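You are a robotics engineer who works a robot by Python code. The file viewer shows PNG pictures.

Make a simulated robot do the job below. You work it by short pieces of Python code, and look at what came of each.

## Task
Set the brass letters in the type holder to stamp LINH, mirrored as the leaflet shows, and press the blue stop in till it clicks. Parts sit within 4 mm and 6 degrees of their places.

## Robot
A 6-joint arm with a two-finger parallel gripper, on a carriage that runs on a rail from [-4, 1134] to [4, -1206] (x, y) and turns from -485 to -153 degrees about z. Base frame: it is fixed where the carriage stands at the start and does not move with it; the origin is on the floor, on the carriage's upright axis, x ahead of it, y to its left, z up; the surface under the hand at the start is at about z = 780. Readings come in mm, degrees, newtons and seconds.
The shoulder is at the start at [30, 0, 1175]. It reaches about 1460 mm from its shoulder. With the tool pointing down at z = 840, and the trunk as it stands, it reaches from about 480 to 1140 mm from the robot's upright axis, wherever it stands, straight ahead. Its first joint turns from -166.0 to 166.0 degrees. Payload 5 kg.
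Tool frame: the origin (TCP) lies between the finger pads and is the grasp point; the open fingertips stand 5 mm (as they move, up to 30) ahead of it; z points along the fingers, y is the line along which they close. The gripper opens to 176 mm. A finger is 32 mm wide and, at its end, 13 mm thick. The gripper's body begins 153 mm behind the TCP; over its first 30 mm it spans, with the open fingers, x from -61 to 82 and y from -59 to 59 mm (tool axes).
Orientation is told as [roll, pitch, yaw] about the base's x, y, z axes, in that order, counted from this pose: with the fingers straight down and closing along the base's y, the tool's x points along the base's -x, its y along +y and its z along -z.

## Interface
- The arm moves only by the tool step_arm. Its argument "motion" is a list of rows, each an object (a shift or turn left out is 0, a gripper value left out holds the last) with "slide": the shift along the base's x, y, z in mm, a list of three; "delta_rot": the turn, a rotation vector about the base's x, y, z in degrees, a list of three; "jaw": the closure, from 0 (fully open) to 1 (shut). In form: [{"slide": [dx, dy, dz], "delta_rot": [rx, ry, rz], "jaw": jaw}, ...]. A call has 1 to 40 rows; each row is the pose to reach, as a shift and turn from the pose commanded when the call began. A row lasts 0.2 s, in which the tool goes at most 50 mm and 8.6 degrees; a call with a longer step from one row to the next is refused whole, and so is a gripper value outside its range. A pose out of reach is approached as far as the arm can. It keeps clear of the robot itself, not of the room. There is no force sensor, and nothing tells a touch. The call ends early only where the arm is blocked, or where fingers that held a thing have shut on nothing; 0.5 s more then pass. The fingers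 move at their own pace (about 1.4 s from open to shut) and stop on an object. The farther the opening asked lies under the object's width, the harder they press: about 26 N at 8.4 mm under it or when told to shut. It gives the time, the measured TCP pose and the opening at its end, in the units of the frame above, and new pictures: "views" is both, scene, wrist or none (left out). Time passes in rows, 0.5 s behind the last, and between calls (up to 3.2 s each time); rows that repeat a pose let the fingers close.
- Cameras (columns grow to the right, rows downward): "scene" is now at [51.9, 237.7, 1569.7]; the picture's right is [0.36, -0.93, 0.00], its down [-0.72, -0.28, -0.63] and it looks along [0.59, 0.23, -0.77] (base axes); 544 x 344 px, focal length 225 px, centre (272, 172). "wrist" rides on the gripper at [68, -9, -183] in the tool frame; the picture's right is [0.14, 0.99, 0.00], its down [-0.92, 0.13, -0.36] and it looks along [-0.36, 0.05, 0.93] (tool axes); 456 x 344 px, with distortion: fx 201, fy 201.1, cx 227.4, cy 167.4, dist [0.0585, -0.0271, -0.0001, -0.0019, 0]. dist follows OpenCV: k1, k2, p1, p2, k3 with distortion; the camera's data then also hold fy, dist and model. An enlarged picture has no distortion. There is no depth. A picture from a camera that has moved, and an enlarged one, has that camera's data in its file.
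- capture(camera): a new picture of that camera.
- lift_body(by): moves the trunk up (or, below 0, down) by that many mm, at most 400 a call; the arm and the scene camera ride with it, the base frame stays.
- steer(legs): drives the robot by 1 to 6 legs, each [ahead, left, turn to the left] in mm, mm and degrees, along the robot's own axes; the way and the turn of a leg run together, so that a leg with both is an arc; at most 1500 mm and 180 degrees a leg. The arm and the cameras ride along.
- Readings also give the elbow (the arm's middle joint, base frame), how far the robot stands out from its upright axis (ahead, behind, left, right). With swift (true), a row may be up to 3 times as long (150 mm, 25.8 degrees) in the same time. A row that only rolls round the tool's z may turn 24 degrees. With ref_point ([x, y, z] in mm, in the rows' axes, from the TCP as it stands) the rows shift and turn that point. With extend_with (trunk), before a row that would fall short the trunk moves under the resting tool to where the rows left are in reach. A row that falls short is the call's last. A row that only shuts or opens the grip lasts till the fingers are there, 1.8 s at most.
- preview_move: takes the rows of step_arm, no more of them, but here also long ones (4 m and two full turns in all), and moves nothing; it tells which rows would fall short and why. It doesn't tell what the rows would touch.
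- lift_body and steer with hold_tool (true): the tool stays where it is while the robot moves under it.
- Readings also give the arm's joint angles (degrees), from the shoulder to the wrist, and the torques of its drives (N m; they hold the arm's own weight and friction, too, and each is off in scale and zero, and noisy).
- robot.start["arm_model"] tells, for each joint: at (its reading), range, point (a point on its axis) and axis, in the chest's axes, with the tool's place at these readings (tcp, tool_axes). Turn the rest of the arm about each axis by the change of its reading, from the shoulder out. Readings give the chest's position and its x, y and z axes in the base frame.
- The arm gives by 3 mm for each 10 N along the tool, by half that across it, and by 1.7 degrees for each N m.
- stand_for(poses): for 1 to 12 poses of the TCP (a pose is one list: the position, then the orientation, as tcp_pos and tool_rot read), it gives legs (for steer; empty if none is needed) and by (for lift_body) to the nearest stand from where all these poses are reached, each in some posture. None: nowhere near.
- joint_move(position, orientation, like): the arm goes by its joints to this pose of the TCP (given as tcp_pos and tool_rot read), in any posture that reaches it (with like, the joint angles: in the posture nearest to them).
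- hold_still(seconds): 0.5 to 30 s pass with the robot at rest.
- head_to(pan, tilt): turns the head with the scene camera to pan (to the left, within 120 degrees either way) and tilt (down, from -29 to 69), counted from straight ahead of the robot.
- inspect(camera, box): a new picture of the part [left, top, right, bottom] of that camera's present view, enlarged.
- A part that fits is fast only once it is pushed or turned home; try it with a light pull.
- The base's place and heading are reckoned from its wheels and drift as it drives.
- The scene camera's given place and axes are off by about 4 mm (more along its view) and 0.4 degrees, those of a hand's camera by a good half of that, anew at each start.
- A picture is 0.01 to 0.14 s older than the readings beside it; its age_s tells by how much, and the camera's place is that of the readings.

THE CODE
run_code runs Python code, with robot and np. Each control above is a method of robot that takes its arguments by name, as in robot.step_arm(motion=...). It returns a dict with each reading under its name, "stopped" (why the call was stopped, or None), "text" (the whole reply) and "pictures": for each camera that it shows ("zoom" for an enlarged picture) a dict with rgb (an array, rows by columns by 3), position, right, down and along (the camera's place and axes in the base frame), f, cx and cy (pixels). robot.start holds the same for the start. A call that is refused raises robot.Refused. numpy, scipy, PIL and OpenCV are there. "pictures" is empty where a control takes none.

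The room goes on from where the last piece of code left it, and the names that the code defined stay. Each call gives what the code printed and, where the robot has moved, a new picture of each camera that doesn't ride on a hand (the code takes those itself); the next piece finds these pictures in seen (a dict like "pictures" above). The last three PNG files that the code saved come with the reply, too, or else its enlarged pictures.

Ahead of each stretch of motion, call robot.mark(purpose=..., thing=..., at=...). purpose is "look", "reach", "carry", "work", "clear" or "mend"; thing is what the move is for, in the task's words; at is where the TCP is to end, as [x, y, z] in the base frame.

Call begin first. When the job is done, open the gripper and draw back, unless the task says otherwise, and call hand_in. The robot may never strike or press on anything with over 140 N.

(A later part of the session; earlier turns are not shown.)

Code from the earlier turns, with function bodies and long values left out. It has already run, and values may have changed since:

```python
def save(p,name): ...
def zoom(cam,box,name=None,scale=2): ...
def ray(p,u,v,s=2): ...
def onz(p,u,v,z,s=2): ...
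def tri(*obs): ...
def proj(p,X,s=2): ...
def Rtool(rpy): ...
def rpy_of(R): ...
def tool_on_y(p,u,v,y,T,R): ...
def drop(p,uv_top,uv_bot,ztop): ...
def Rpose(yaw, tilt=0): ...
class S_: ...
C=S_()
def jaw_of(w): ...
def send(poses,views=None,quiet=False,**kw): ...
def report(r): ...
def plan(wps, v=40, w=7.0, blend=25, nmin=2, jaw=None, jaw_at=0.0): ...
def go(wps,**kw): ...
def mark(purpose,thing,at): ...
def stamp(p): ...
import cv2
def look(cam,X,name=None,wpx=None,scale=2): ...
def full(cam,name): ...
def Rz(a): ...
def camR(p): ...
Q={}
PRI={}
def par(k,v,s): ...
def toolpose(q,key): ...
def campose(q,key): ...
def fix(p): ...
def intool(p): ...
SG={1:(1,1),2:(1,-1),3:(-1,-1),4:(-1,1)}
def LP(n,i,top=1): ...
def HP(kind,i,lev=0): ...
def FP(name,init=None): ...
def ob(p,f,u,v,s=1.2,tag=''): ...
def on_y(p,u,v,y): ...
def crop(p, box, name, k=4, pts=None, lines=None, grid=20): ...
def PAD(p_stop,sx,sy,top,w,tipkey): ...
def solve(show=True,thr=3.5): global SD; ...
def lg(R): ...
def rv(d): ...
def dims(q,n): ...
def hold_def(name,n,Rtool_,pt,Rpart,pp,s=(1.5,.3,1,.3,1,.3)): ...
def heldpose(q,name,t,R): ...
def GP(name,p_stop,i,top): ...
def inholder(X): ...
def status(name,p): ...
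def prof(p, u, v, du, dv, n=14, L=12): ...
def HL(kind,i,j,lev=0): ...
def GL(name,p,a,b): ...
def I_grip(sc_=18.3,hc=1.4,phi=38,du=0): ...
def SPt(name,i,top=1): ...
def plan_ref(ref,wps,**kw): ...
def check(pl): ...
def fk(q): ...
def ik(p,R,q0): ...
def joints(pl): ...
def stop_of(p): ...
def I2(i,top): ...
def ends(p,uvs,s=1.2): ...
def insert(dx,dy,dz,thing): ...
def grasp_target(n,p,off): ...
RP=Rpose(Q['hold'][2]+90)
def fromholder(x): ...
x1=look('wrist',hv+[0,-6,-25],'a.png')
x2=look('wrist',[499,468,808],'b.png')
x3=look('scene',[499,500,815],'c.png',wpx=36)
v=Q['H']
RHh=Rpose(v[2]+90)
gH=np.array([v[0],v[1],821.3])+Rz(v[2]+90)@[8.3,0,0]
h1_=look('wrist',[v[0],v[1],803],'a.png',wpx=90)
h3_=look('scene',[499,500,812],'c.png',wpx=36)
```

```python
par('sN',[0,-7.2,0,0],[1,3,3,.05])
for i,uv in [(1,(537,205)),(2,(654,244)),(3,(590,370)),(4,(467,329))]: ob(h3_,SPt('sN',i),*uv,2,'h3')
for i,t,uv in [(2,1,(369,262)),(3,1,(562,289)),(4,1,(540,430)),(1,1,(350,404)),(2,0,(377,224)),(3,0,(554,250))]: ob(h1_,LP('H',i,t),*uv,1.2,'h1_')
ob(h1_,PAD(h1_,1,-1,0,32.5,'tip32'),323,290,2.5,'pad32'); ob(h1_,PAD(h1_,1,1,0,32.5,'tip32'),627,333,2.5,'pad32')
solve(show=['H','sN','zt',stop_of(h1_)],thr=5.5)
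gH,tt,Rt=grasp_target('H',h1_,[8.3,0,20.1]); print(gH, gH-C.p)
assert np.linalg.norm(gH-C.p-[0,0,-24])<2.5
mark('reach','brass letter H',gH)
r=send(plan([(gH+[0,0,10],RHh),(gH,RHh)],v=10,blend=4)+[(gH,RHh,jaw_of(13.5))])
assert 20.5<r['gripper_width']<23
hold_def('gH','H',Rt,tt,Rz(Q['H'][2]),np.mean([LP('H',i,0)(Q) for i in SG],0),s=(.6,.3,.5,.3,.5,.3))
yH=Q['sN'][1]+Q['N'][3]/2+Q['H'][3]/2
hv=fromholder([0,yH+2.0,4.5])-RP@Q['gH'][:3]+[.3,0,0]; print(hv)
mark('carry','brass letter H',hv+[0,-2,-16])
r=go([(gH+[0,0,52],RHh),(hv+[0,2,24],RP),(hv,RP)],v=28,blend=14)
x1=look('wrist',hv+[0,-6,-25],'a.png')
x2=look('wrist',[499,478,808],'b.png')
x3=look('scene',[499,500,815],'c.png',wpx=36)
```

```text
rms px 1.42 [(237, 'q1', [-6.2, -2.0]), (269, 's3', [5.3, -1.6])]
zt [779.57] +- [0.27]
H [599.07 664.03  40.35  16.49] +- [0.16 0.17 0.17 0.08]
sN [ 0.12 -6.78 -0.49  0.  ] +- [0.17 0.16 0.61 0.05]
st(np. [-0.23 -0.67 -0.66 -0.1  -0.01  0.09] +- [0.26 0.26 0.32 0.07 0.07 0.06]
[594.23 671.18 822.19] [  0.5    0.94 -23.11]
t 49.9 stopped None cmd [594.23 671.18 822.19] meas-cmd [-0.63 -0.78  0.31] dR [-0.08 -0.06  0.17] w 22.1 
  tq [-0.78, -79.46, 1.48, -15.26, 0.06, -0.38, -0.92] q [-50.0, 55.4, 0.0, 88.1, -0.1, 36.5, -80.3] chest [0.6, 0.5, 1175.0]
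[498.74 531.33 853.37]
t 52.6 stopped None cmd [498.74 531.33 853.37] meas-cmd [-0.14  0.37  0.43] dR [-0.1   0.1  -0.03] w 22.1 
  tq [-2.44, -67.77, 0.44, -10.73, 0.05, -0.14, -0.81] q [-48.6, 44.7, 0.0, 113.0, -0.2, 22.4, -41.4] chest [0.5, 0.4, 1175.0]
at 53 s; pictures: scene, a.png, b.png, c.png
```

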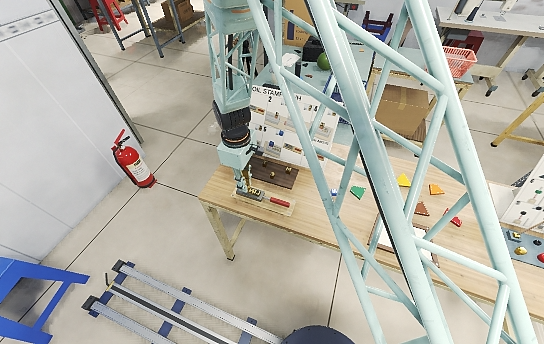

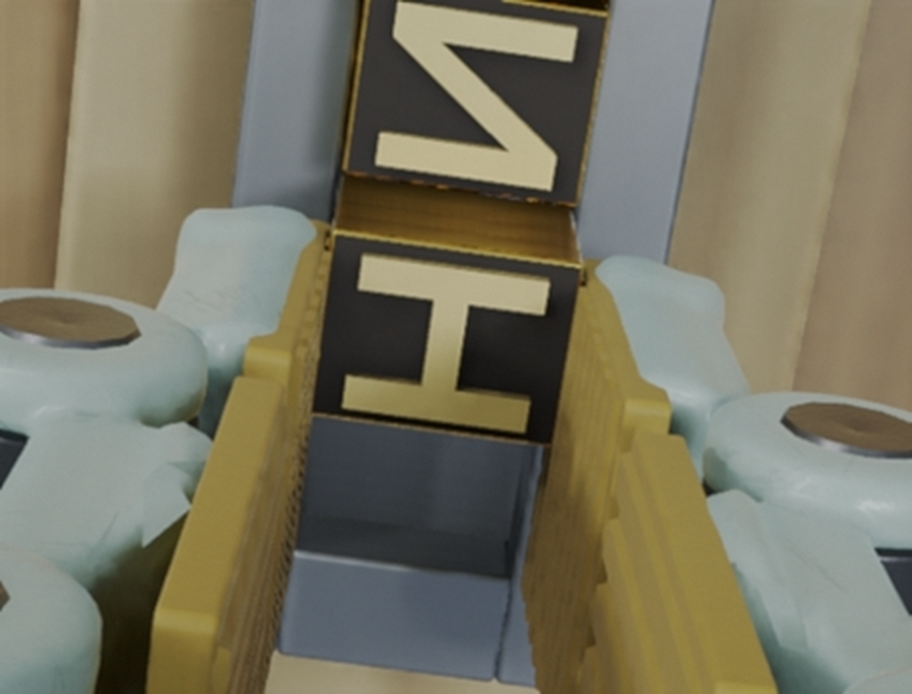

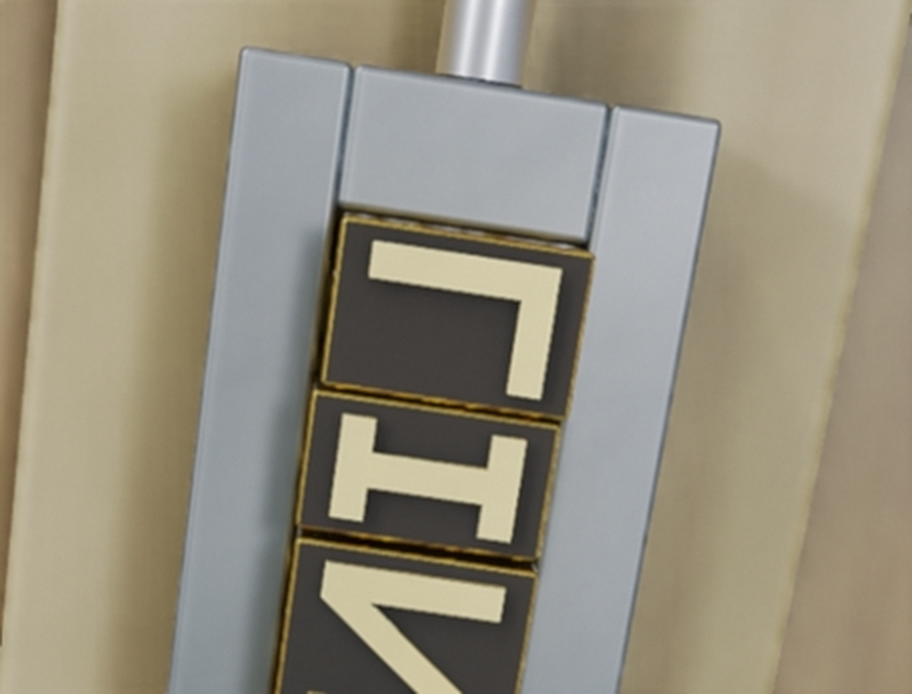

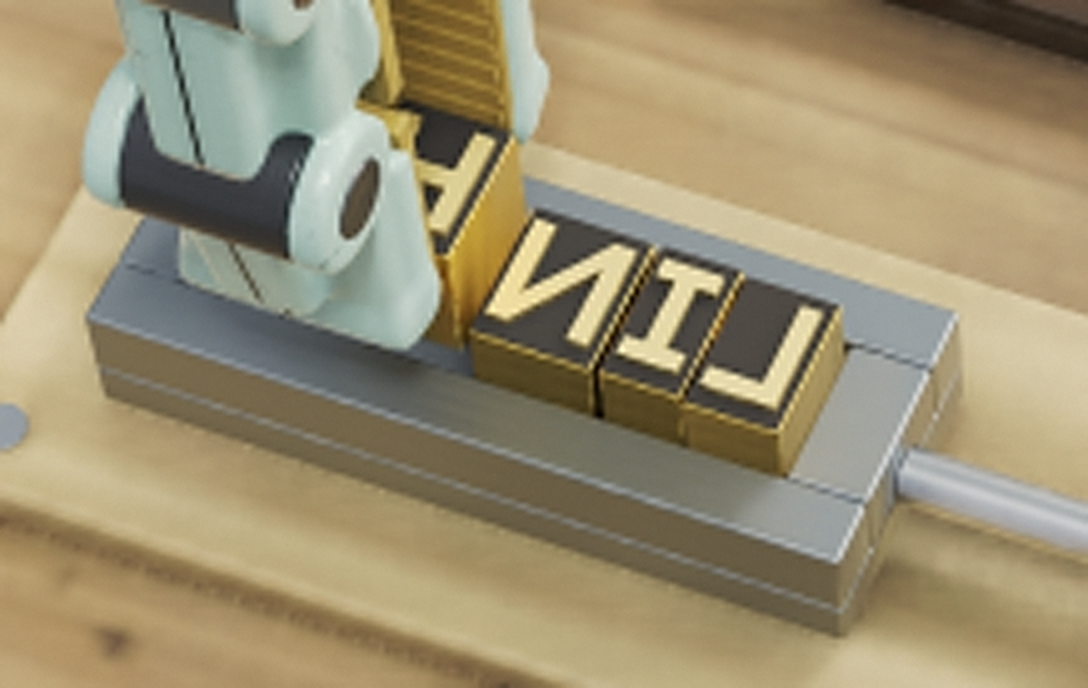

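```python
for f,uv in [(HP('out',2),(242,45)),(HP('out',3),(722,121)),(HP('seam',2),(354,63)),(HP('seam',3),(611,103)),(HP('in',2),(337,203)),(HP('in',3),(589,241)),(SPt('sL',2),(341,212)),(SPt('sL',3),(595,252)),(SPt('sI',2),(313,388)),(SPt('sI',3),(562,424)),(SPt('sN',2),(296,536)),(SPt('sN',3),(537,570))]: ob(x2,f,*uv,1.2,'x2')
for f,uv in [(GP('gH',x1,2,1),(331,230)),(GP('gH',x1,3,1),(582,264)),(GP('gH',x1,4,1),(551,447)),(GP('gH',x1,1,1),(310,414)),(SPt('sN',4),(579,207)),(SPt('sN',1),(342,174)),(HP('seam',4),(496,680)),(HP('seam',1),(275,651)),(HP('in',4),(512,577))]: ob(x1,f,*uv,1.3,'x1')
for f,uv in [(GP('gH',x1,2,1),(512,133)),(GP('gH',x1,3,1),(442,256)),(GP('gH',x1,3,0),(460,351))]: ob(x3,f,*uv,2.5,'x3')
for nm,p,u,v,du in [('outL',x1,243,100,-.11),('outR',x1,695,100,-.16)]: print(nm,u,v,prof(p,u,v,du,1,n=9))
solve(show=['hold','hdim','gH','H','S','sN','sI','sL',stop_of(x1)],thr=5.5); status('gH',x1); print([inholder(SPt('sN',i)(Q)) for i in SG])
for k in (('out',3,4),('out',1,2)):
    A,B=[proj(fix(x1),f(Q)) for f in HL(*k)]; print([A[0]+(B[0]-A[0])*(y-A[1])/(B[1]-A[1]) for y in (100,)])
```

```text
outL 243 100 [94, 94, 94, 94, 94, 95, 96, 97, 99, 103, 109, 116, 124, 128, 129, 130, 132, 133, 134]
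outR 695 100 [145, 146, 146, 147, 146, 142, 134, 122, 111, 103, 102, 107, 113, 117, 119, 119, 118, 117, 117]
rms px 1.42 [(237, 'q1', [-6.2, -1.9]), (249, 'q2', [-5.5, 0.1]), (269, 's3', [5.3, -1.4])]
hold [498.57 510.7    0.24 807.2 ] +- [0.13 0.13 0.05 0.25]
hdim [ 22.67  86.84  42.36 110.03  11.43  17.84] +- [0.04 0.1  0.06 0.11 0.11 0.5 ]
H [599.1  664.03  40.35  16.53] +- [0.16 0.16 0.17 0.07]
S [627.42 193.21  17.43  23.42  19.79  21.54] +- [0.29 0.34 0.21 0.12 0.19 0.12]
sL [ -0.25 -35.95   0.14  -0.  ] +- [0.05 0.06 0.18 0.05]
sI [  0.25 -22.57   0.21   0.01] +- [0.05 0.06 0.18 0.05]
sN [ 0.09 -6.73  0.18  0.  ] +- [0.07 0.07 0.24 0.05]
gH [ 8.69 -0.06 42.14 -0.06 -0.24 -0.14] +- [0.2  0.14 0.35 0.27 0.44 0.2 ]
st(np. [ 0.24  0.34  0.65 -0.04  0.09 -0.01] +- [0.23 0.22 0.22 0.07 0.07 0.05]
foot centre in holder [ 0.22 12.12  4.48] rot [0.28 0.09 0.04] slot half [11.33 43.42]
   1 [11.03 20.39  4.5 ]
   2 [11.04  3.86  4.42]
   3 [-10.6    3.84   4.45]
   4 [-10.61  20.37   4.53]
[array([10.89,  2.22, 10.2 ]), array([ 10.94, -15.61,  10.2 ]), array([-10.7 , -15.68,  10.2 ]), array([-10.76,   2.15,  10.2 ])]
[np.float64(695.6656340601579)]
[np.float64(243.21560201578296)]
at 53 s; pictures: none, as the robot has not moved
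```

```python
p0=C.p.copy(); mark('carry','brass letter H',p0+[-.15,-2.9,-15.7])
r=send([(p0+[-.15,dy,-dz],RP,None) for dy,dz in [(0,1.6),(0,4.4),(-.2,7.9),(-.7,11.5),(-1.3,14.3),(-2.1,15.4),(-2.9,15.7)]])
y1=look('wrist',C.p+[0,-8,-25],'a.png')
y2=look('wrist',[499,478,808],'b.png')
y3=look('scene',[499,500,815],'c.png',wpx=36)
```

```text
t 54.4 stopped None cmd [498.59 528.43 837.67] meas-cmd [-0.29  0.67  0.93] dR [-0.    0.1   0.07] w 22.1 
  tq [-2.42, -67.36, 0.95, -10.1, -0.21, -0.16, -0.5] q [-48.5, 45.8, 0.0, 113.3, -0.1, 20.8, -41.7] chest [0.6, 0.5, 1175.0]
at 54 s; pictures: scene, a.png, b.png, c.png
```

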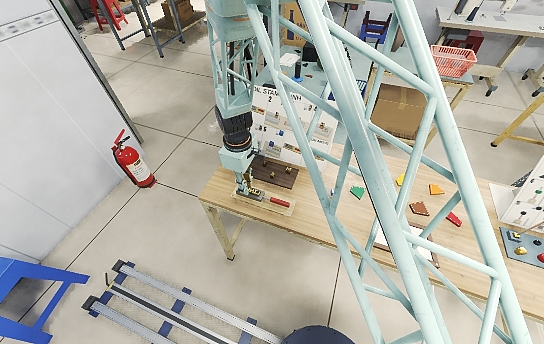

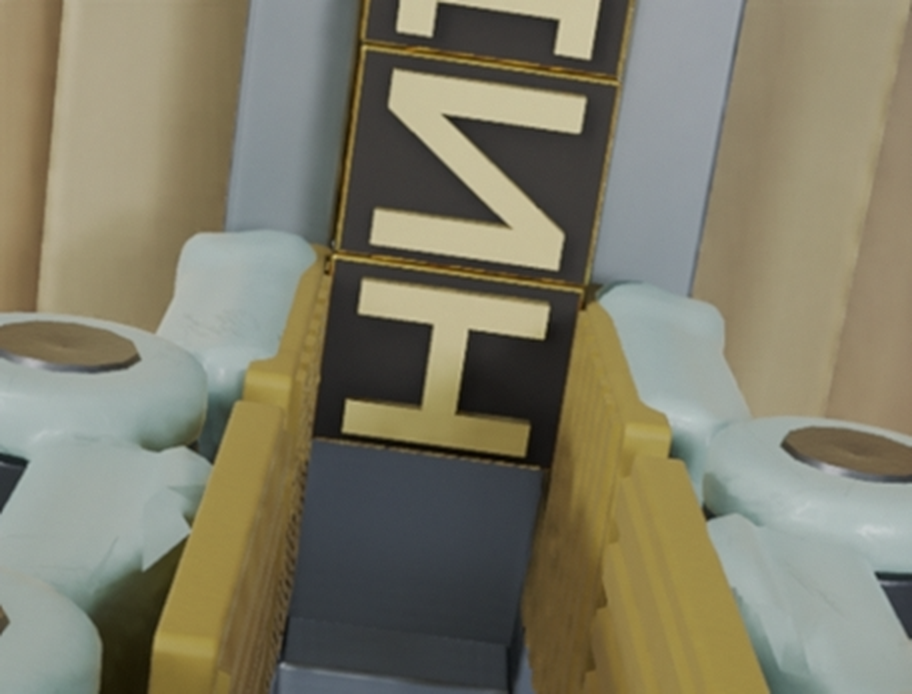

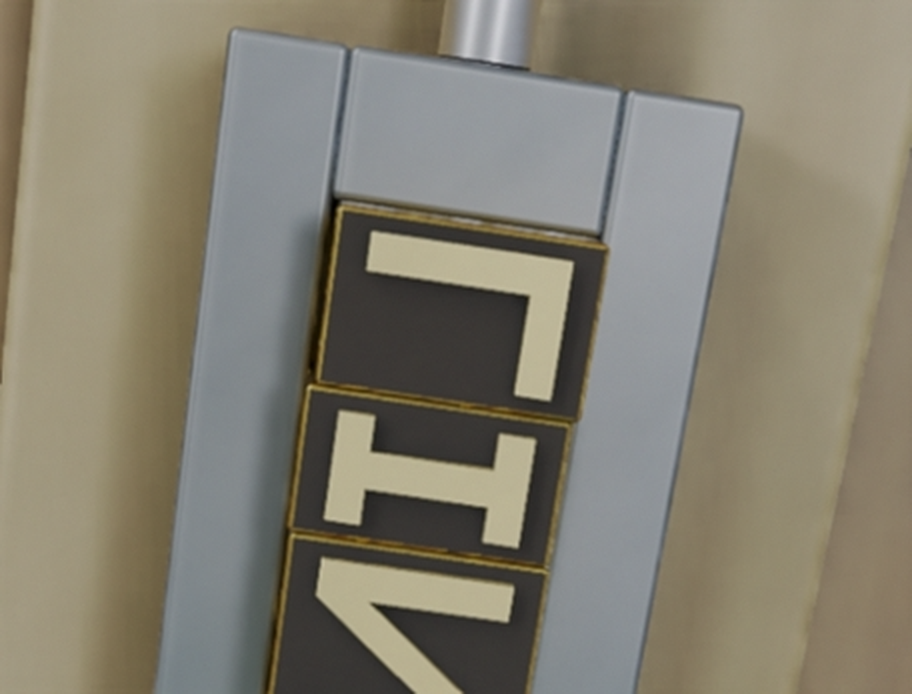

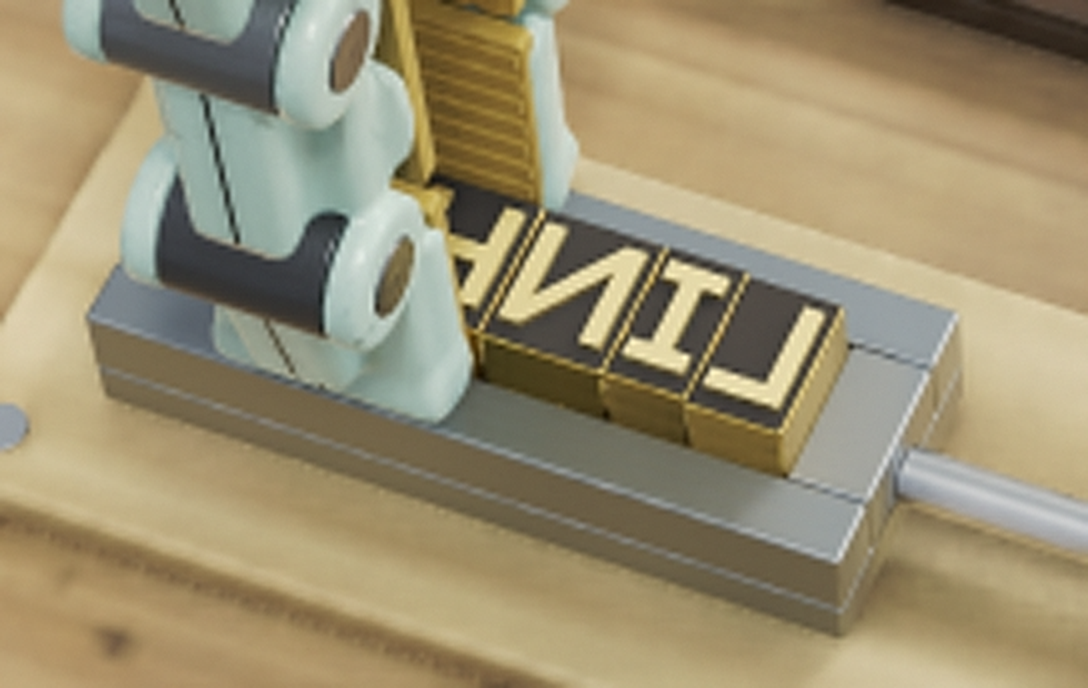

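```python
v=Q['S']; RSs=Rpose(v[2]+90); gS=np.array([v[0],v[1],821.4])+Rz(v[2]+90)@[4.6,0,0]; print(gS)
mark('clear','brass letter H',C.p+[0,0,30])
send([(C.p+[0,0,0],RP,jaw_of(32))]+[(C.p+[0,0,dz],RP,None) for dz in (5,16,28)],quiet=True)
mark('reach','blue stop',gS)
r=go([(gS+[0,0,55],RSs),(gS+[0,0,24],RSs)],v=38,blend=20)
j1=look('wrist',[v[0],v[1],803],'a.png',wpx=90)
j2=look('scene',[v[0],v[1],808],'b.png',wpx=40)
j3=look('scene',[499,500,812],'c.png',wpx=36)
```

```text
[626.04 197.59 821.4 ]
t 59.2 stopped None cmd [626.04 197.59 845.4 ] meas-cmd [-0.34  0.31 -0.7 ] dR [ 0.    0.   -0.13] w 32.0 
  tq [1.61, -60.53, 1.8, -8.82, 0.82, 0.05, -1.31] q [-18.4, 42.4, 0.0, 123.8, 0.1, 13.8, -89.1] chest [0.8, 0.6, 1175.0]
at 59 s; pictures: scene, a.png, b.png, c.png
```

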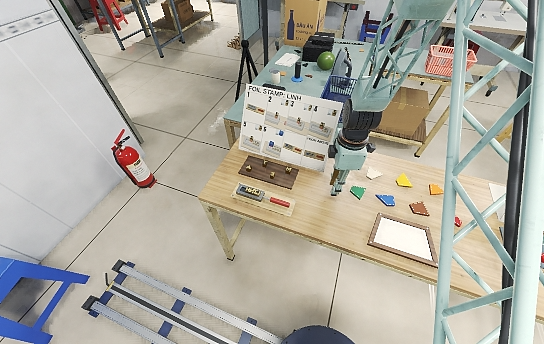

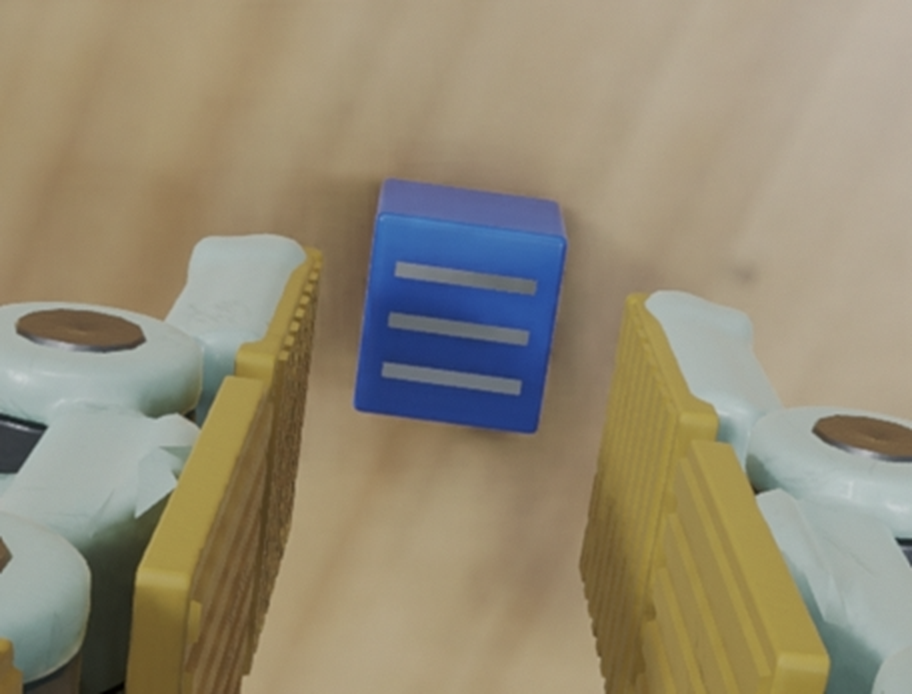

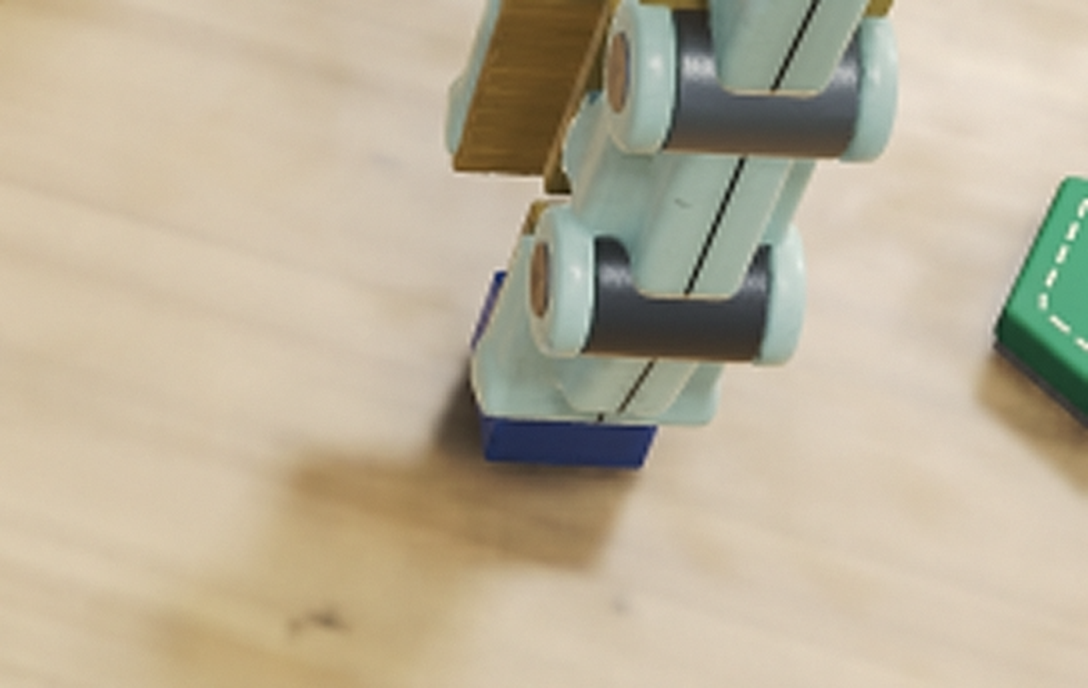

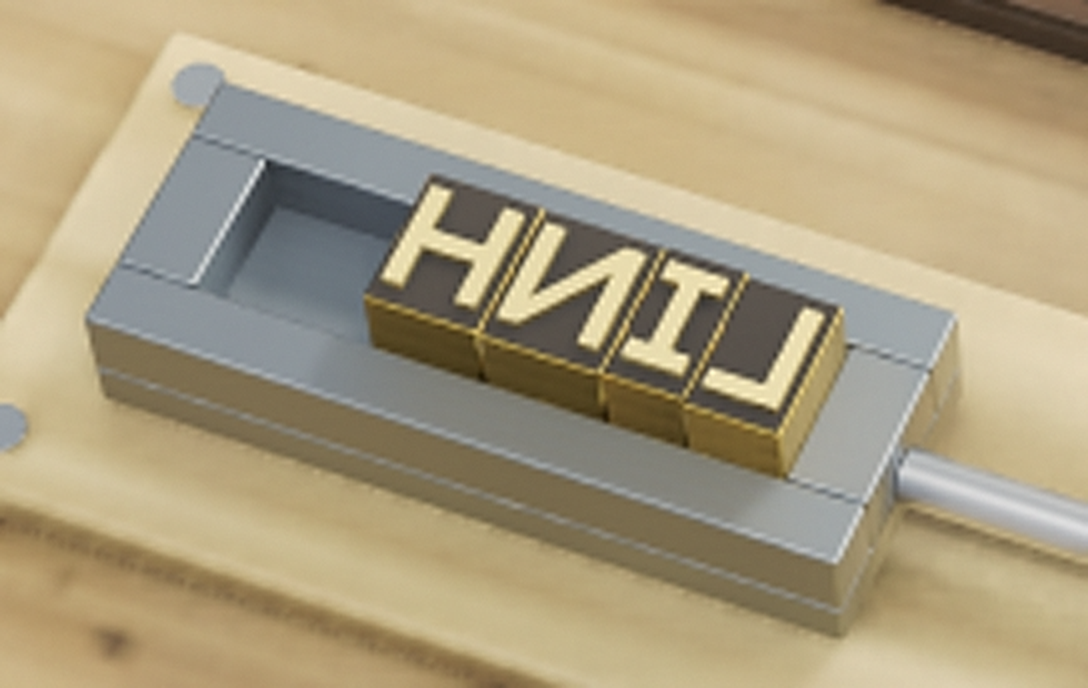

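```python
par('sH',[0,9.2,0,0],[1,3,3,.05])
for i,uv in [(1,(431,172)),(2,(542,208)),(3,(479,333)),(4,(362,295))]: ob(j3,SPt('sH',i),*uv,2,'j3')
for f,uv in [(HP('out',2),(231,27)),(HP('out',3),(745,106)),(HP('seam',2),(350,45)),(HP('seam',3),(626,88))]: ob(y2,f,*uv,1.2,'y2')
for f,uv in [(SPt('sH',2),(331,254)),(SPt('sH',3),(582,288)),(SPt('sH',4),(551,471)),(SPt('sH',1),(310,438))]: ob(y1,f,*uv,1.8,'y1')
for i,t,uv in [(2,1,(376,209)),(3,1,(568,236)),(4,1,(537,434)),(1,1,(354,409)),(2,0,(384,177)),(3,0,(559,201))]: ob(j1,LP('S',i,t),*uv,1.4,'j1')
ob(j2,LP('S',4,0),485,461,2); ob(j2,LP('S',3,0),642,468,2); ob(j2,PAD(j1,-1,-1,0,32,'tip32'),452,169,2.5,'pad32s')
ob(j1,PAD(j1,1,-1,0,32,'tip32'),324,250,2.5,'pad32'); ob(j1,PAD(j1,1,1,0,32,'tip32'),627,293,2.5,'pad32')
solve(show=['S','sH','zt','hdim',stop_of(j1)],thr=5.5)
print([inholder(SPt('sH',i)(Q)) for i in SG])
gS,tt,Rt=grasp_target('S',j1,[4.6,0,22.2]); print(gS, gS-C.p)
```

```text
rms px 1.42 [(237, 'q1', [-6.2, -2.0]), (390, 'pad32s', [1.0, 5.5])]
zt [779.58] +- [0.25]
hdim [ 22.69  86.89  42.39 110.09  11.45  17.86] +- [0.04 0.09 0.06 0.1  0.11 0.5 ]
S [627.5  192.89  17.52  23.55  19.65  21.61] +- [0.21 0.24 0.17 0.1  0.18 0.09]
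sH [ 0.33  9.18  0.24 -0.01] +- [0.1  0.11 0.31 0.05]
st(np. [-0.09  0.27 -0.3   0.04  0.04 -0.19] +- [0.27 0.29 0.29 0.07 0.07 0.06]
[array([11.13, 17.51, 10.18]), array([11.2 ,  0.93, 10.18]), array([-10.46,   0.84,  10.18]), array([-10.53,  17.42,  10.18])]
[626.51 197.09 821.92] [  0.47  -0.51 -23.48]
at 59 s; pictures: none, as the robot has not moved
```

```python
mark('reach','blue stop',gS)
r=send(plan([(gS+[0,0,10],RSs),(gS,RSs)],v=10,blend=4)+[(gS,RSs,jaw_of(12.6))])
assert 20.5<r['gripper_width']<23
hold_def('gS','S',Rt,tt,Rz(Q['S'][2]),np.mean([LP('S',i,0)(Q) for i in SG],0),s=(.6,.3,.5,.3,.5,.3))
hv=fromholder([0,31.0,4.5])-RP@Q['gS'][:3]+[.2,0,0]; print(hv)
mark('carry','blue stop',hv+[0,0,-16])
r=go([(gS+[0,0,60],RSs),(hv+[0,2,32],RP),(hv,RP)],v=36,blend=16)
x1=look('wrist',hv+[0,-3,-25],'a.png')
x2=look('wrist',[499,478,808],'b.png')
x3=look('scene',[499,530,815],'c.png',wpx=36)
```

```text
t 60.9 stopped None cmd [626.51 197.09 821.92] meas-cmd [ 0.19 -0.19  0.08] dR [-0.13  0.07 -0.23] w 22.0 
  tq [-0.4, -62.09, 1.52, -8.15, 0.18, -0.48, -0.74] q [-18.3, 44.6, 0.0, 123.6, -0.4, 11.9, -88.5] chest [0.7, 0.5, 1175.0]
[498.56 546.28 853.51]
t 64.3 stopped None cmd [498.56 546.28 853.51] meas-cmd [-1.26  0.12  0.89] dR [0.1  0.1  0.17] w 22.0 
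  tq [-2.37, -69.34, 1.59, -12.09, 0.19, -0.51, -0.96] q [-49.4, 45.1, 0.0, 111.7, 0.2, 23.0, -41.3] chest [0.6, 0.5, 1175.0]
at 64 s; pictures: scene, a.png, b.png, c.png
```

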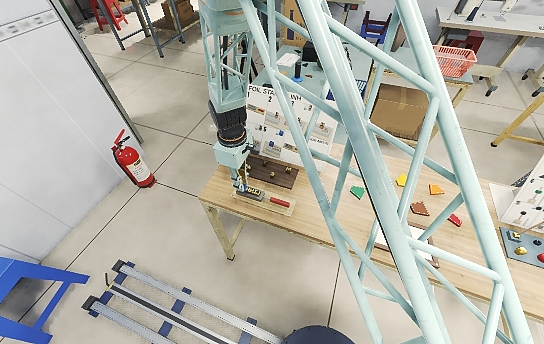

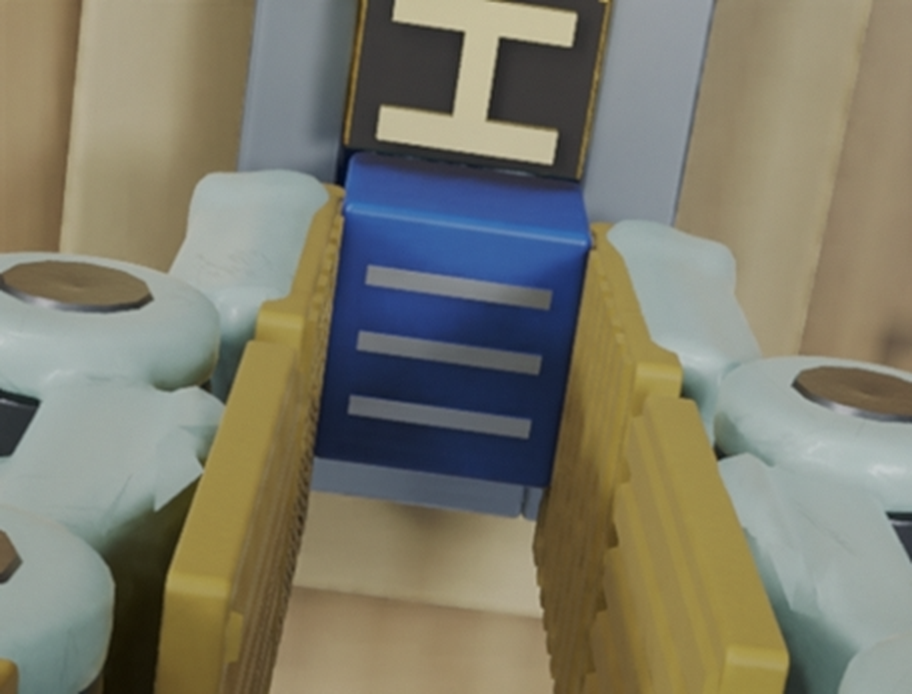

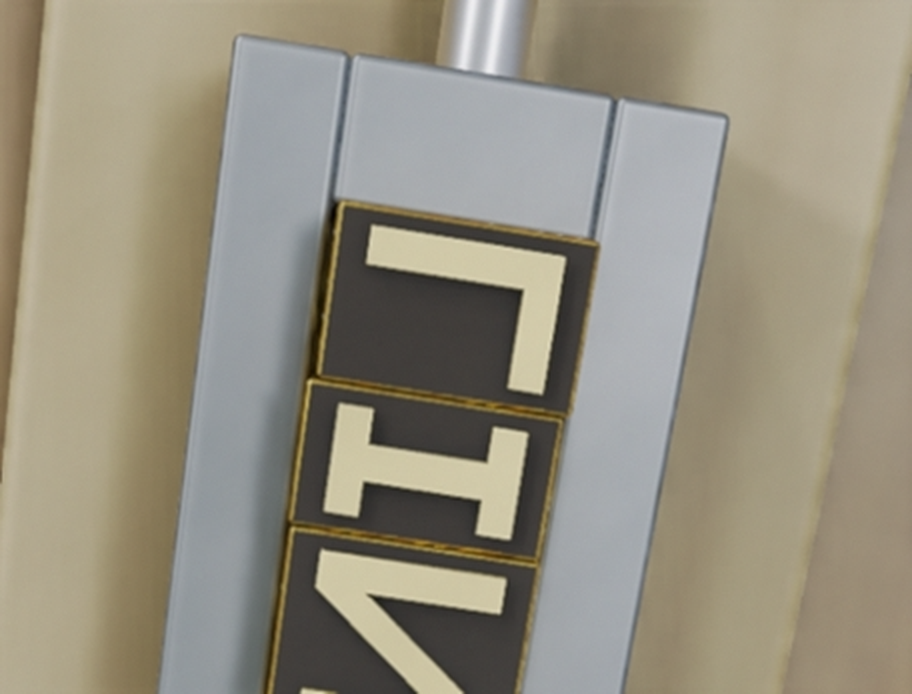

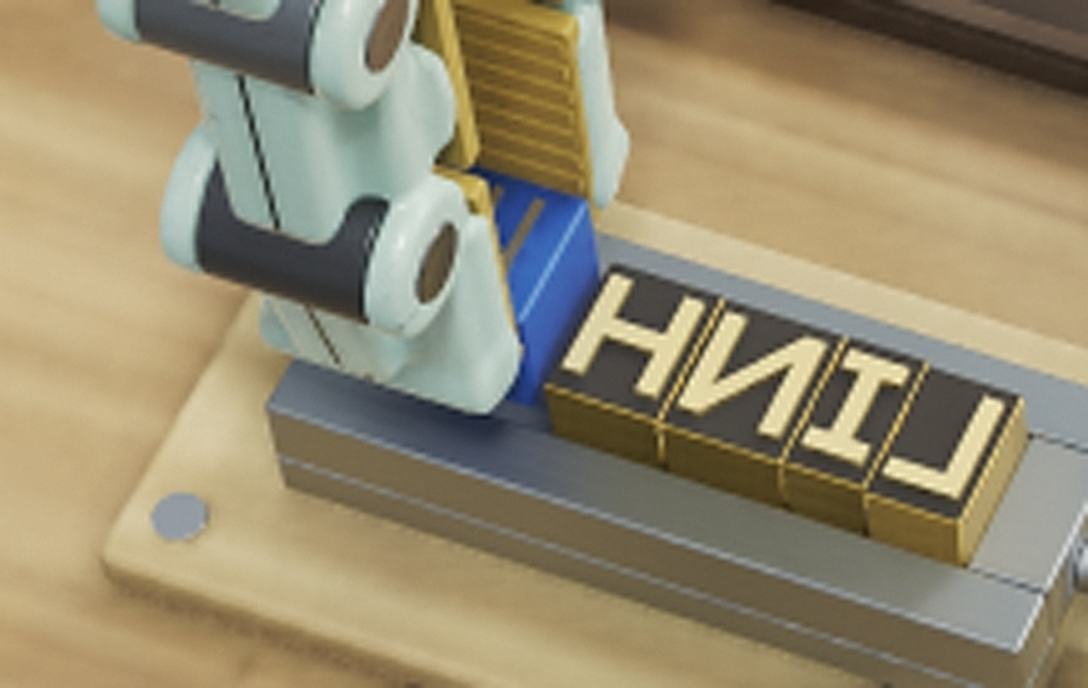

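```python
for f,uv in [(HP('out',2),(235,33)),(HP('out',3),(730,114)),(HP('seam',2),(352,52)),(HP('seam',3),(616,95.5))]: ob(x2,f,*uv,1.2,'x2')
for f,uv in [(GP('gS',x1,2,1),(343,203)),(GP('gS',x1,3,1),(591,238)),(GP('gS',x1,4,1),(550,489)),(GP('gS',x1,1,1),(313,457)),(GP('gS',x1,2,0),(353,151)),(GP('gS',x1,3,0),(581,183))]: ob(x1,f,*uv,2,'x1')
for f,uv in [(SPt('sH',4),(583,181)),(SPt('sH',1),(344,147)),(HP('seam',4),(521,518))]: ob(x1,f,*uv,1.3,'x1')
ob(x1,HL('out',1,4),330,494,1.3)
for f,uv in [(GP('gS',x1,2,1),(588,198)),(GP('gS',x1,3,1),(517,321)),(GP('gS',x1,3,0),(533,407))]: ob(x3,f,*uv,2.5,'x3')
for nm,p,u,v,du in [('outL',x1,246,100,-.11),('outR',x1,697,100,-.16)]: print(nm,u,v,prof(p,u,v,du,1,n=9))
solve(show=['hold','hdim','gS','S','sH',stop_of(x1)],thr=5.5); status('gS',x1); print([inholder(SPt('sH',i)(Q)) for i in SG])
for k in (('out',3,4),('out',1,2)):
    A,B=[proj(fix(x1),f(Q)) for f in HL(*k)]; print([A[0]+(B[0]-A[0])*(y-A[1])/(B[1]-A[1]) for y in (100,)])
```

```text
outL 246 100 [99, 99, 98, 99, 99, 100, 103, 106, 111, 117, 123, 128, 130, 131, 133, 135, 137, 137, 137]
outR 697 100 [149, 150, 151, 149, 144, 135, 121, 109, 102, 103, 110, 118, 124, 126, 126, 125, 125, 124, 124]
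rms px 1.41 [(237, 'q1', [-6.2, -2.1]), (390, 'pad32s', [0.7, 5.5])]
hold [498.48 510.7    0.23 807.16] +- [0.11 0.11 0.04 0.24]
hdim [ 22.69  86.92  42.4  110.13  11.46  17.86] +- [0.04 0.09 0.06 0.1  0.11 0.5 ]
S [627.46 192.91  17.53  23.51  19.71  21.6 ] +- [0.21 0.24 0.17 0.09 0.17 0.08]
sH [ 0.31  9.21  0.21 -0.01] +- [0.08 0.08 0.26 0.05]
gS [ 4.44 -0.01 41.39 -0.13  0.22  0.07] +- [0.15 0.12 0.37 0.25 0.36 0.21]
st(np. [-0.29 -0.32 -0.07  0.14  0.05  0.15] +- [0.21 0.2  0.22 0.07 0.07 0.05]
foot centre in holder [-0.38 30.83  4.73] rot [-0.12  0.14  0.37] slot half [11.34 43.46]
   1 [10.34 42.66  4.68]
   2 [10.49 19.15  4.73]
   3 [-11.11  19.01   4.79]
   4 [-11.26  42.52   4.74]
[array([11.11, 17.55, 10.17]), array([11.17,  0.95, 10.17]), array([-10.5 ,   0.88,  10.17]), array([-10.56,  17.47,  10.17])]
[np.float64(697.4838940627815)]
[np.float64(245.8508930907907)]
at 64 s; pictures: none, as the robot has not moved
```

```python
p0=C.p.copy(); RP2=Rz(-.3)@RP; HV=p0.copy()
mark('carry','blue stop',p0+[.4,-.1,-16.3])
r=send([(p0+[.4,-.1,-dz],RP2,None) for dz in (1,3.2,6.5,10,13,15.2,16.3)])
y1=look('wrist',C.p+[0,-3,-25],'a.png')
y2=look('wrist',[499,478,808],'b.png')
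y3=look('scene',[499,530,815],'c.png',wpx=36)
print(x1['cx'],x1['cy'],y1['cx'],y1['cy'])
```

```text
t 65.9 stopped None cmd [498.96 546.18 837.21] meas-cmd [-0.26 -0.38  0.39] dR [ 0.2  -0.    0.07] w 22.0 
  tq [-2.15, -64.91, 2.04, -10.22, -0.09, -0.46, -0.78] q [-49.3, 46.4, 0.0, 111.7, 0.2, 21.9, -40.9] chest [0.5, 0.4, 1175.0]
224.0 250.5 224.0 250.5
at 66 s; pictures: scene, a.png, b.png, c.png
```

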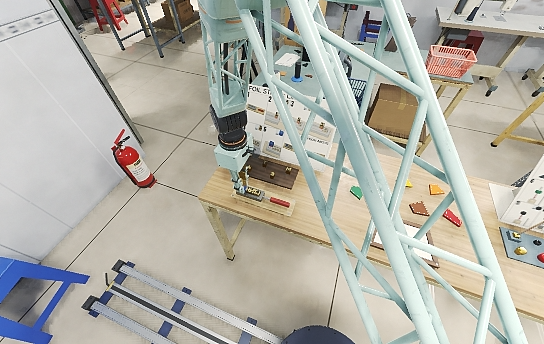

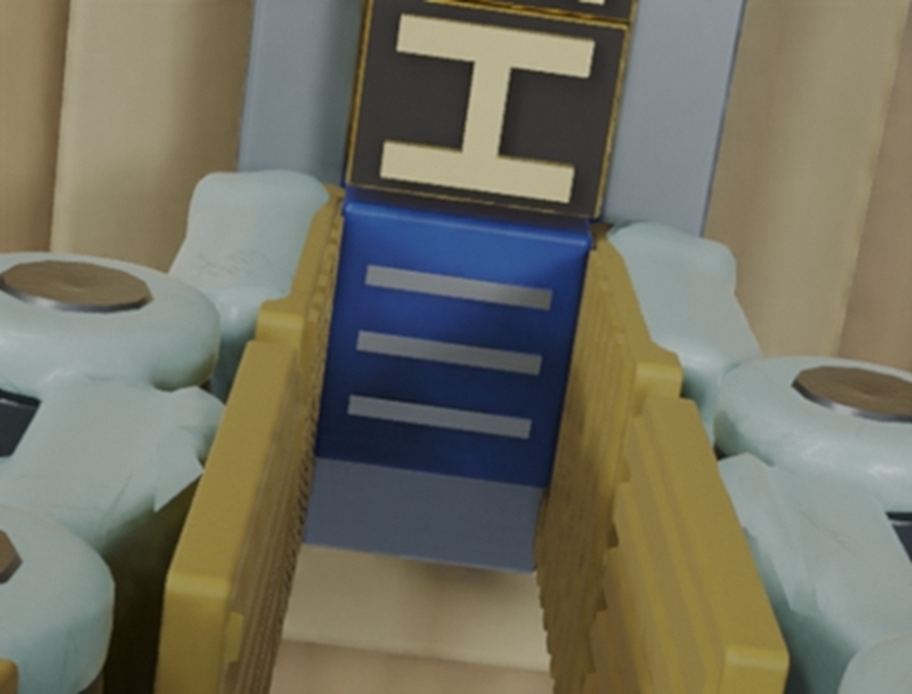

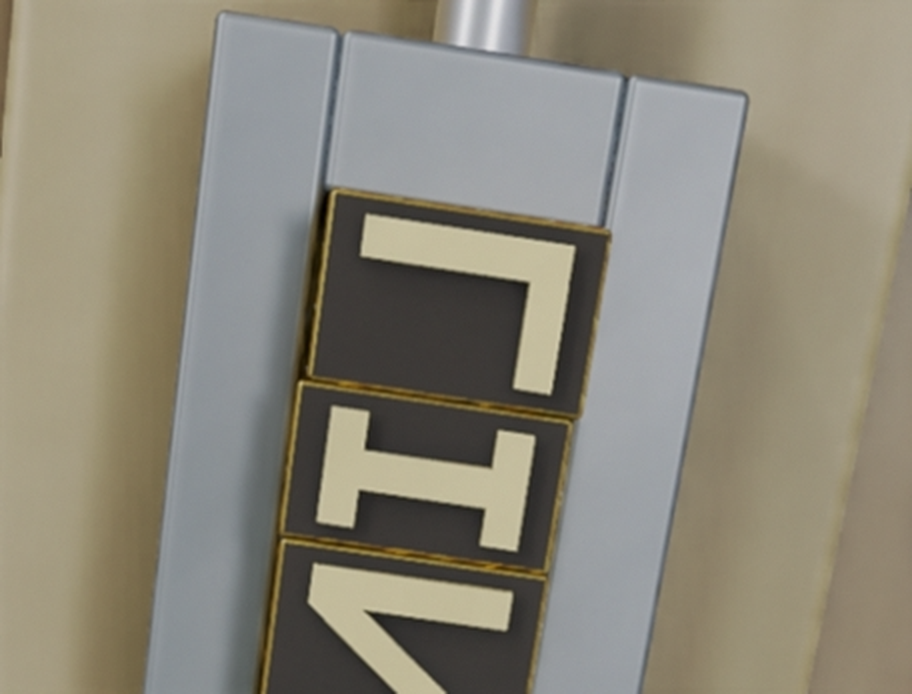

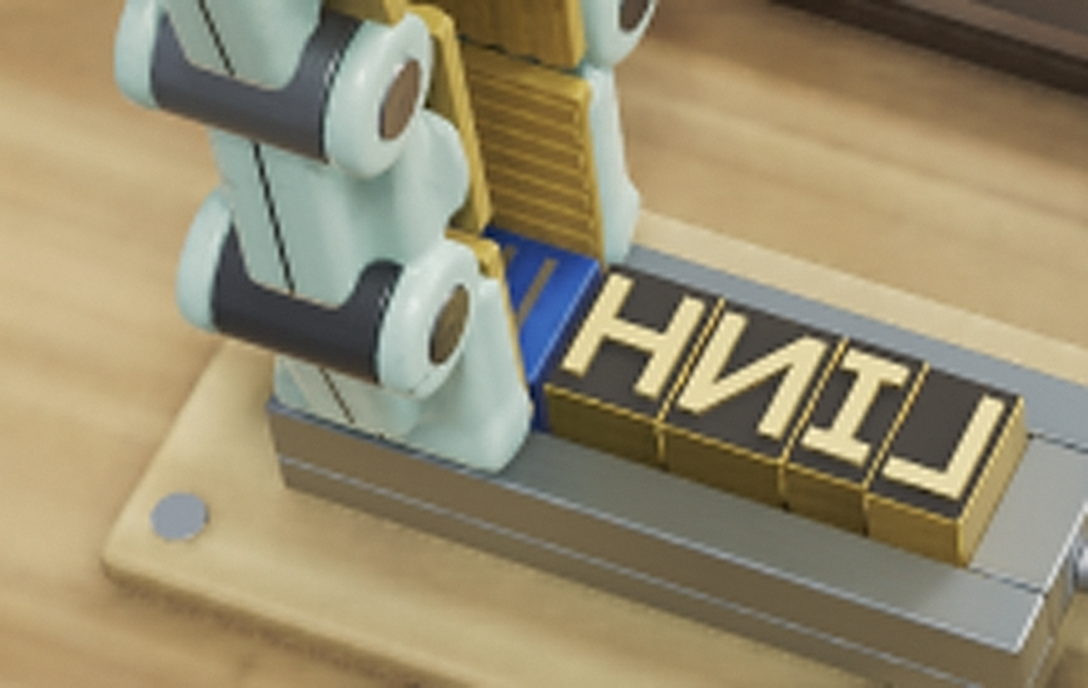

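```python
for f,uv in [(HP('out',2),(219,9)),(HP('out',3),(750,93)),(HP('seam',2),(343,28)),(HP('seam',3),(628,74))]: ob(y2,f,*uv,1.2,'y2')
for f,uv in [(SPt('sH',4),(600,222)),(SPt('sH',1),(345,186))]: ob(y1,f,*uv,1.3,'y1')
for f,uv in [(GP('gS',y1,2,1),(600,262)),(GP('gS',y1,3,1),(530,383))]: ob(y3,f,*uv,2.5,'y3')
solve(show=[stop_of(y1)],thr=6.5); status('gS',y1)
def shift(pa,pb,box):
    l,t,r_,b=[int(x/2) for x in box]; A=cv2.cvtColor(pa['rgb'],cv2.COLOR_RGB2GRAY).astype(np.float32); B=cv2.cvtColor(pb['rgb'],cv2.COLOR_RGB2GRAY).astype(np.float32)
    m=cv2.matchTemplate(B,A[t:b,l:r_],cv2.TM_CCOEFF_NORMED); y,x=np.unravel_index(m.argmax(),m.shape)
    sub=lambda a,b_,c:(a-c)/(2*(a-2*b_+c))
    return 2*np.array([x+sub(*m[y,x-1:x+2])-l-(pb['cx']-pa['cx']),y+sub(*m[y-1:y+2,x])-t-(pb['cy']-pa['cy'])]),round(float(m.max()),3)
X=np.array([470.,531,872]); pz=proj(fix(x3),X-[0,0,16.3])-proj(fix(x3),X); s_=shift(x3,y3,(360,180,480,340)); print(pz,s_,16.3*s_[0][1]/pz[1])
```

```text
rms px 1.41 []
st(np. [ 0.07 -0.01  0.51  0.13 -0.01  0.06] +- [0.2  0.19 0.24 0.07 0.07 0.05]
foot centre in holder [  0.39  31.02 -10.85] rot [-0.17  0.11 -0.03] slot half [11.34 43.46]
   1 [ 11.19  42.76 -10.9 ]
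   2 [ 11.18  19.26 -10.83]
   3 [-10.41  19.27 -10.79]
   4 [-10.4   42.77 -10.86]
[14.59 74.01] (array([12.43, 62.91]), 0.969) 13.854556368358162
at 66 s; pictures: none, as the robot has not moved
```

```python
p0=C.p.copy(); SEAT=p0.copy()
mark('work','blue stop (press till it clicks)',p0+[0,0,-7])
r=send([(p0+[-.2,0,-dz],RP2,None) for dz in (1.5,3.5,5.5,7)])
z1=look('wrist',SEAT+[0,-3,-25],'a.png')
z2=look('wrist',[499,478,808],'b.png')
z3=look('scene',[499,530,815],'c.png',wpx=36)
print('stop in hand',shift(y1,z1,(340,250,560,450)),'finger in scene',shift(y3,z3,(374,244,480,400)))
```

```text
t 66.9 stopped None cmd [498.76 546.18 830.21] meas-cmd [-0.46  0.22  6.39] dR [-0.1  -0.1   0.07] w 22.0 
  tq [-0.44, -54.36, 0.64, -9.32, 0.33, -0.99, -0.61] q [-49.4, 46.5, 0.0, 111.6, -0.1, 21.9, -40.5] chest [-0.8, -0.7, 1174.6]
stop in hand (array([-0.  ,  0.08]), 0.998) finger in scene (array([-1.26,  6.33]), 0.985)
at 67 s; pictures: scene, a.png, b.png, c.png
```

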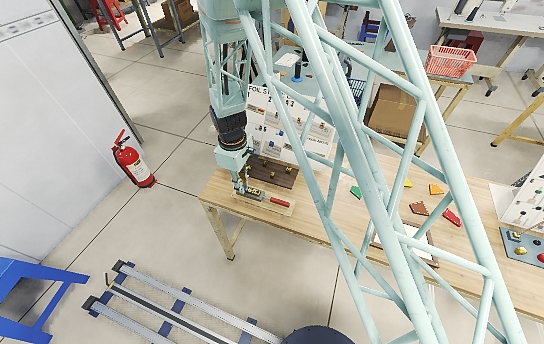

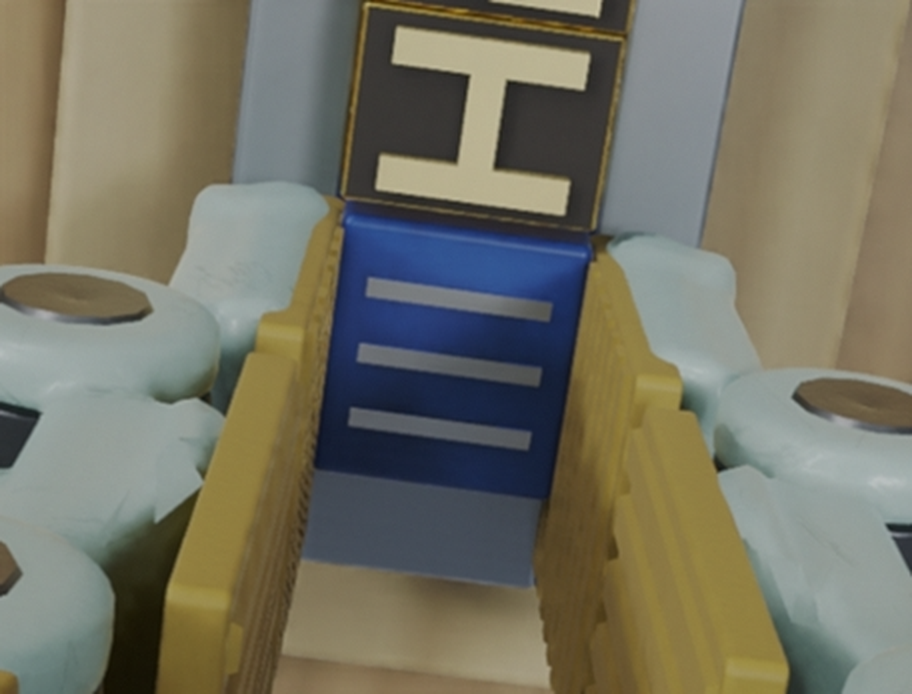

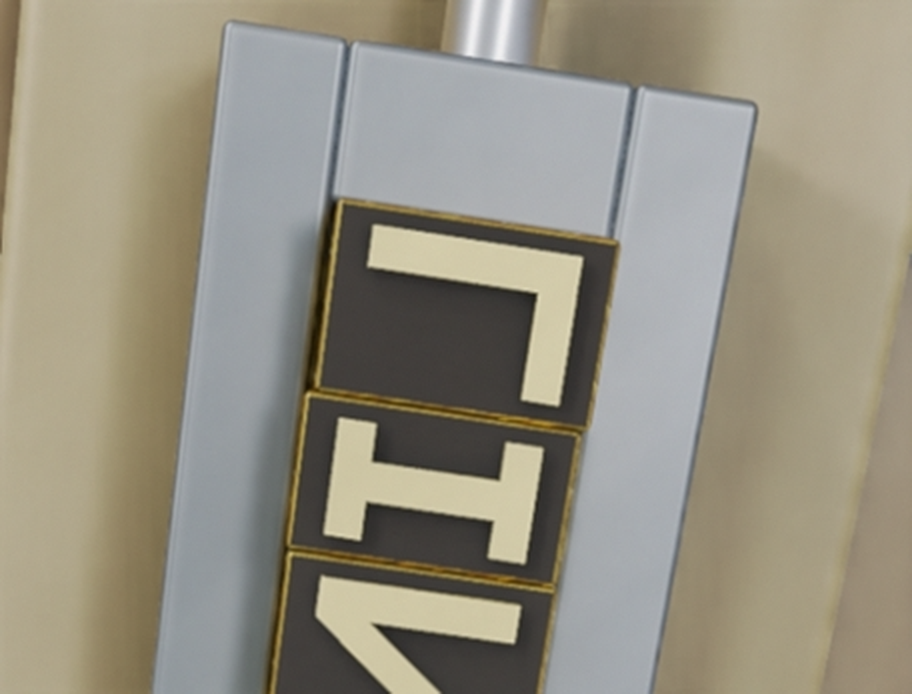

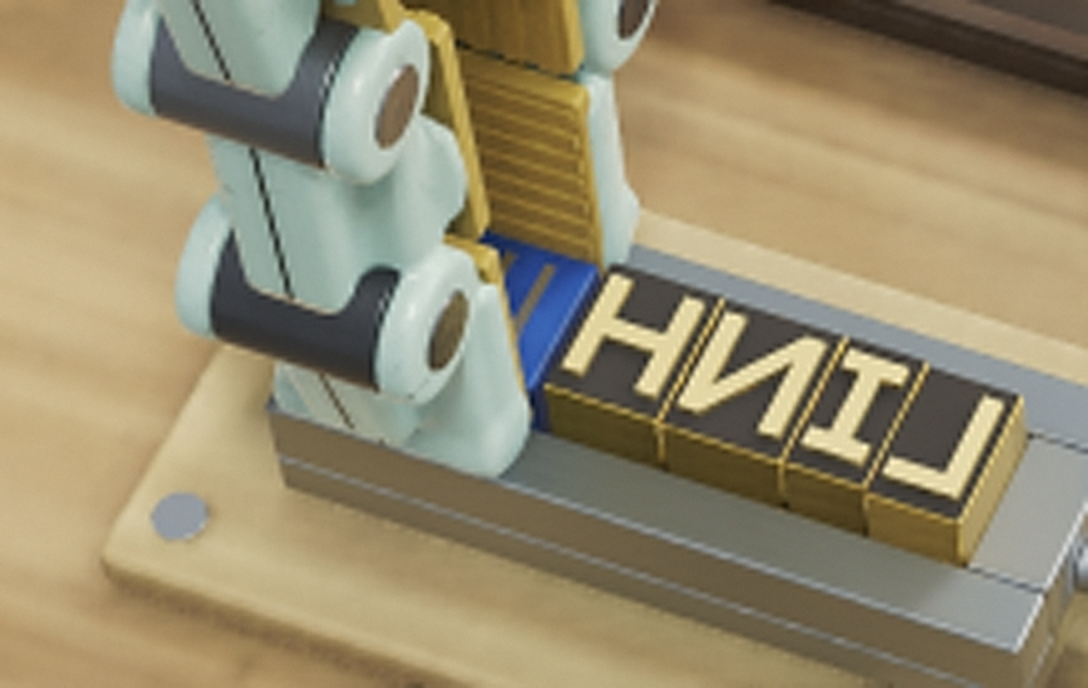

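```python
k=stop_of(z2); PRI[k]=(np.zeros(6),np.array([2,2,20,.4,.4,.3])); Q[k][2]=6
for f,uv in [(HP('out',2),(226,18)),(HP('out',3),(759,103)),(HP('seam',2),(350,38)),(HP('seam',3),(637,84))]: ob(z2,f,*uv,1.2,'z2')
for f,uv in [(SPt('sH',4),(596,235)),(SPt('sH',1),(340,198)),(SPt('sH',3),(626,36))]: ob(z1,f,*uv,1.3,'z1')
for f,uv in [(GP('gS',z1,2,1),(598,268)),(GP('gS',z1,3,1),(528,389))]: ob(z3,f,*uv,2.5,'z3')
solve(show=[k],thr=6.5); status('gS',z1)
print('holder in scene',shift(y3,z3,(700,330,1050,640)))
mark('work','blue stop (light pull to check)',SEAT+[0,0,1])
r=send([(SEAT+[-.2,0,dz],RP2,None) for dz in (-4.5,-1.5,.3,1.0)])
p1=look('wrist',SEAT+[0,-3,-25],'a.png')
p2=look('wrist',[499,478,808],'b.png')
p3=look('scene',[499,530,815],'c.png',wpx=36)
print('stop in hand',shift(z1,p1,(340,260,560,460)),'finger in scene',shift(z3,p3,(374,250,480,406)),'holder',shift(z3,p3,(700,330,1050,640)),'H in wrist',shift(z1,p1,(360,30,600,200)))
```

```text
rms px 1.4 []
st(np. [-0.15  0.21  6.89 -0.09 -0.06  0.06] +- [0.2  0.19 0.26 0.07 0.07 0.06]
foot centre in holder [ -0.    31.08 -11.49] rot [-0.43  0.06 -0.05] slot half [11.35 43.46]
   1 [ 10.8   42.81 -11.59]
   2 [ 10.78  19.32 -11.41]
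   3 [-10.81  19.34 -11.39]
   4 [-10.79  42.83 -11.56]
holder in scene (array([-0.05, -0.22]), 0.997)
t 67.9 stopped None cmd [498.76 546.18 838.21] meas-cmd [-0.36  0.22 -1.61] dR [0.   0.   0.07] w 22.0 
  tq [-0.01, -69.89, 1.16, -11.94, 0.05, -0.19, -0.88] q [-49.4, 46.4, 0.0, 111.7, 0.2, 21.8, -40.8] chest [0.0, 0.0, 1175.1]
stop in hand (array([ 0.05, -0.02]), 0.999) finger in scene (array([0.2 , 0.39]), 0.997) holder (array([-0.35,  0.04]), 0.993) H in wrist (array([-0.05,  0.9 ]), 0.994)
at 68 s; pictures: scene, a.png, b.png, c.png
```

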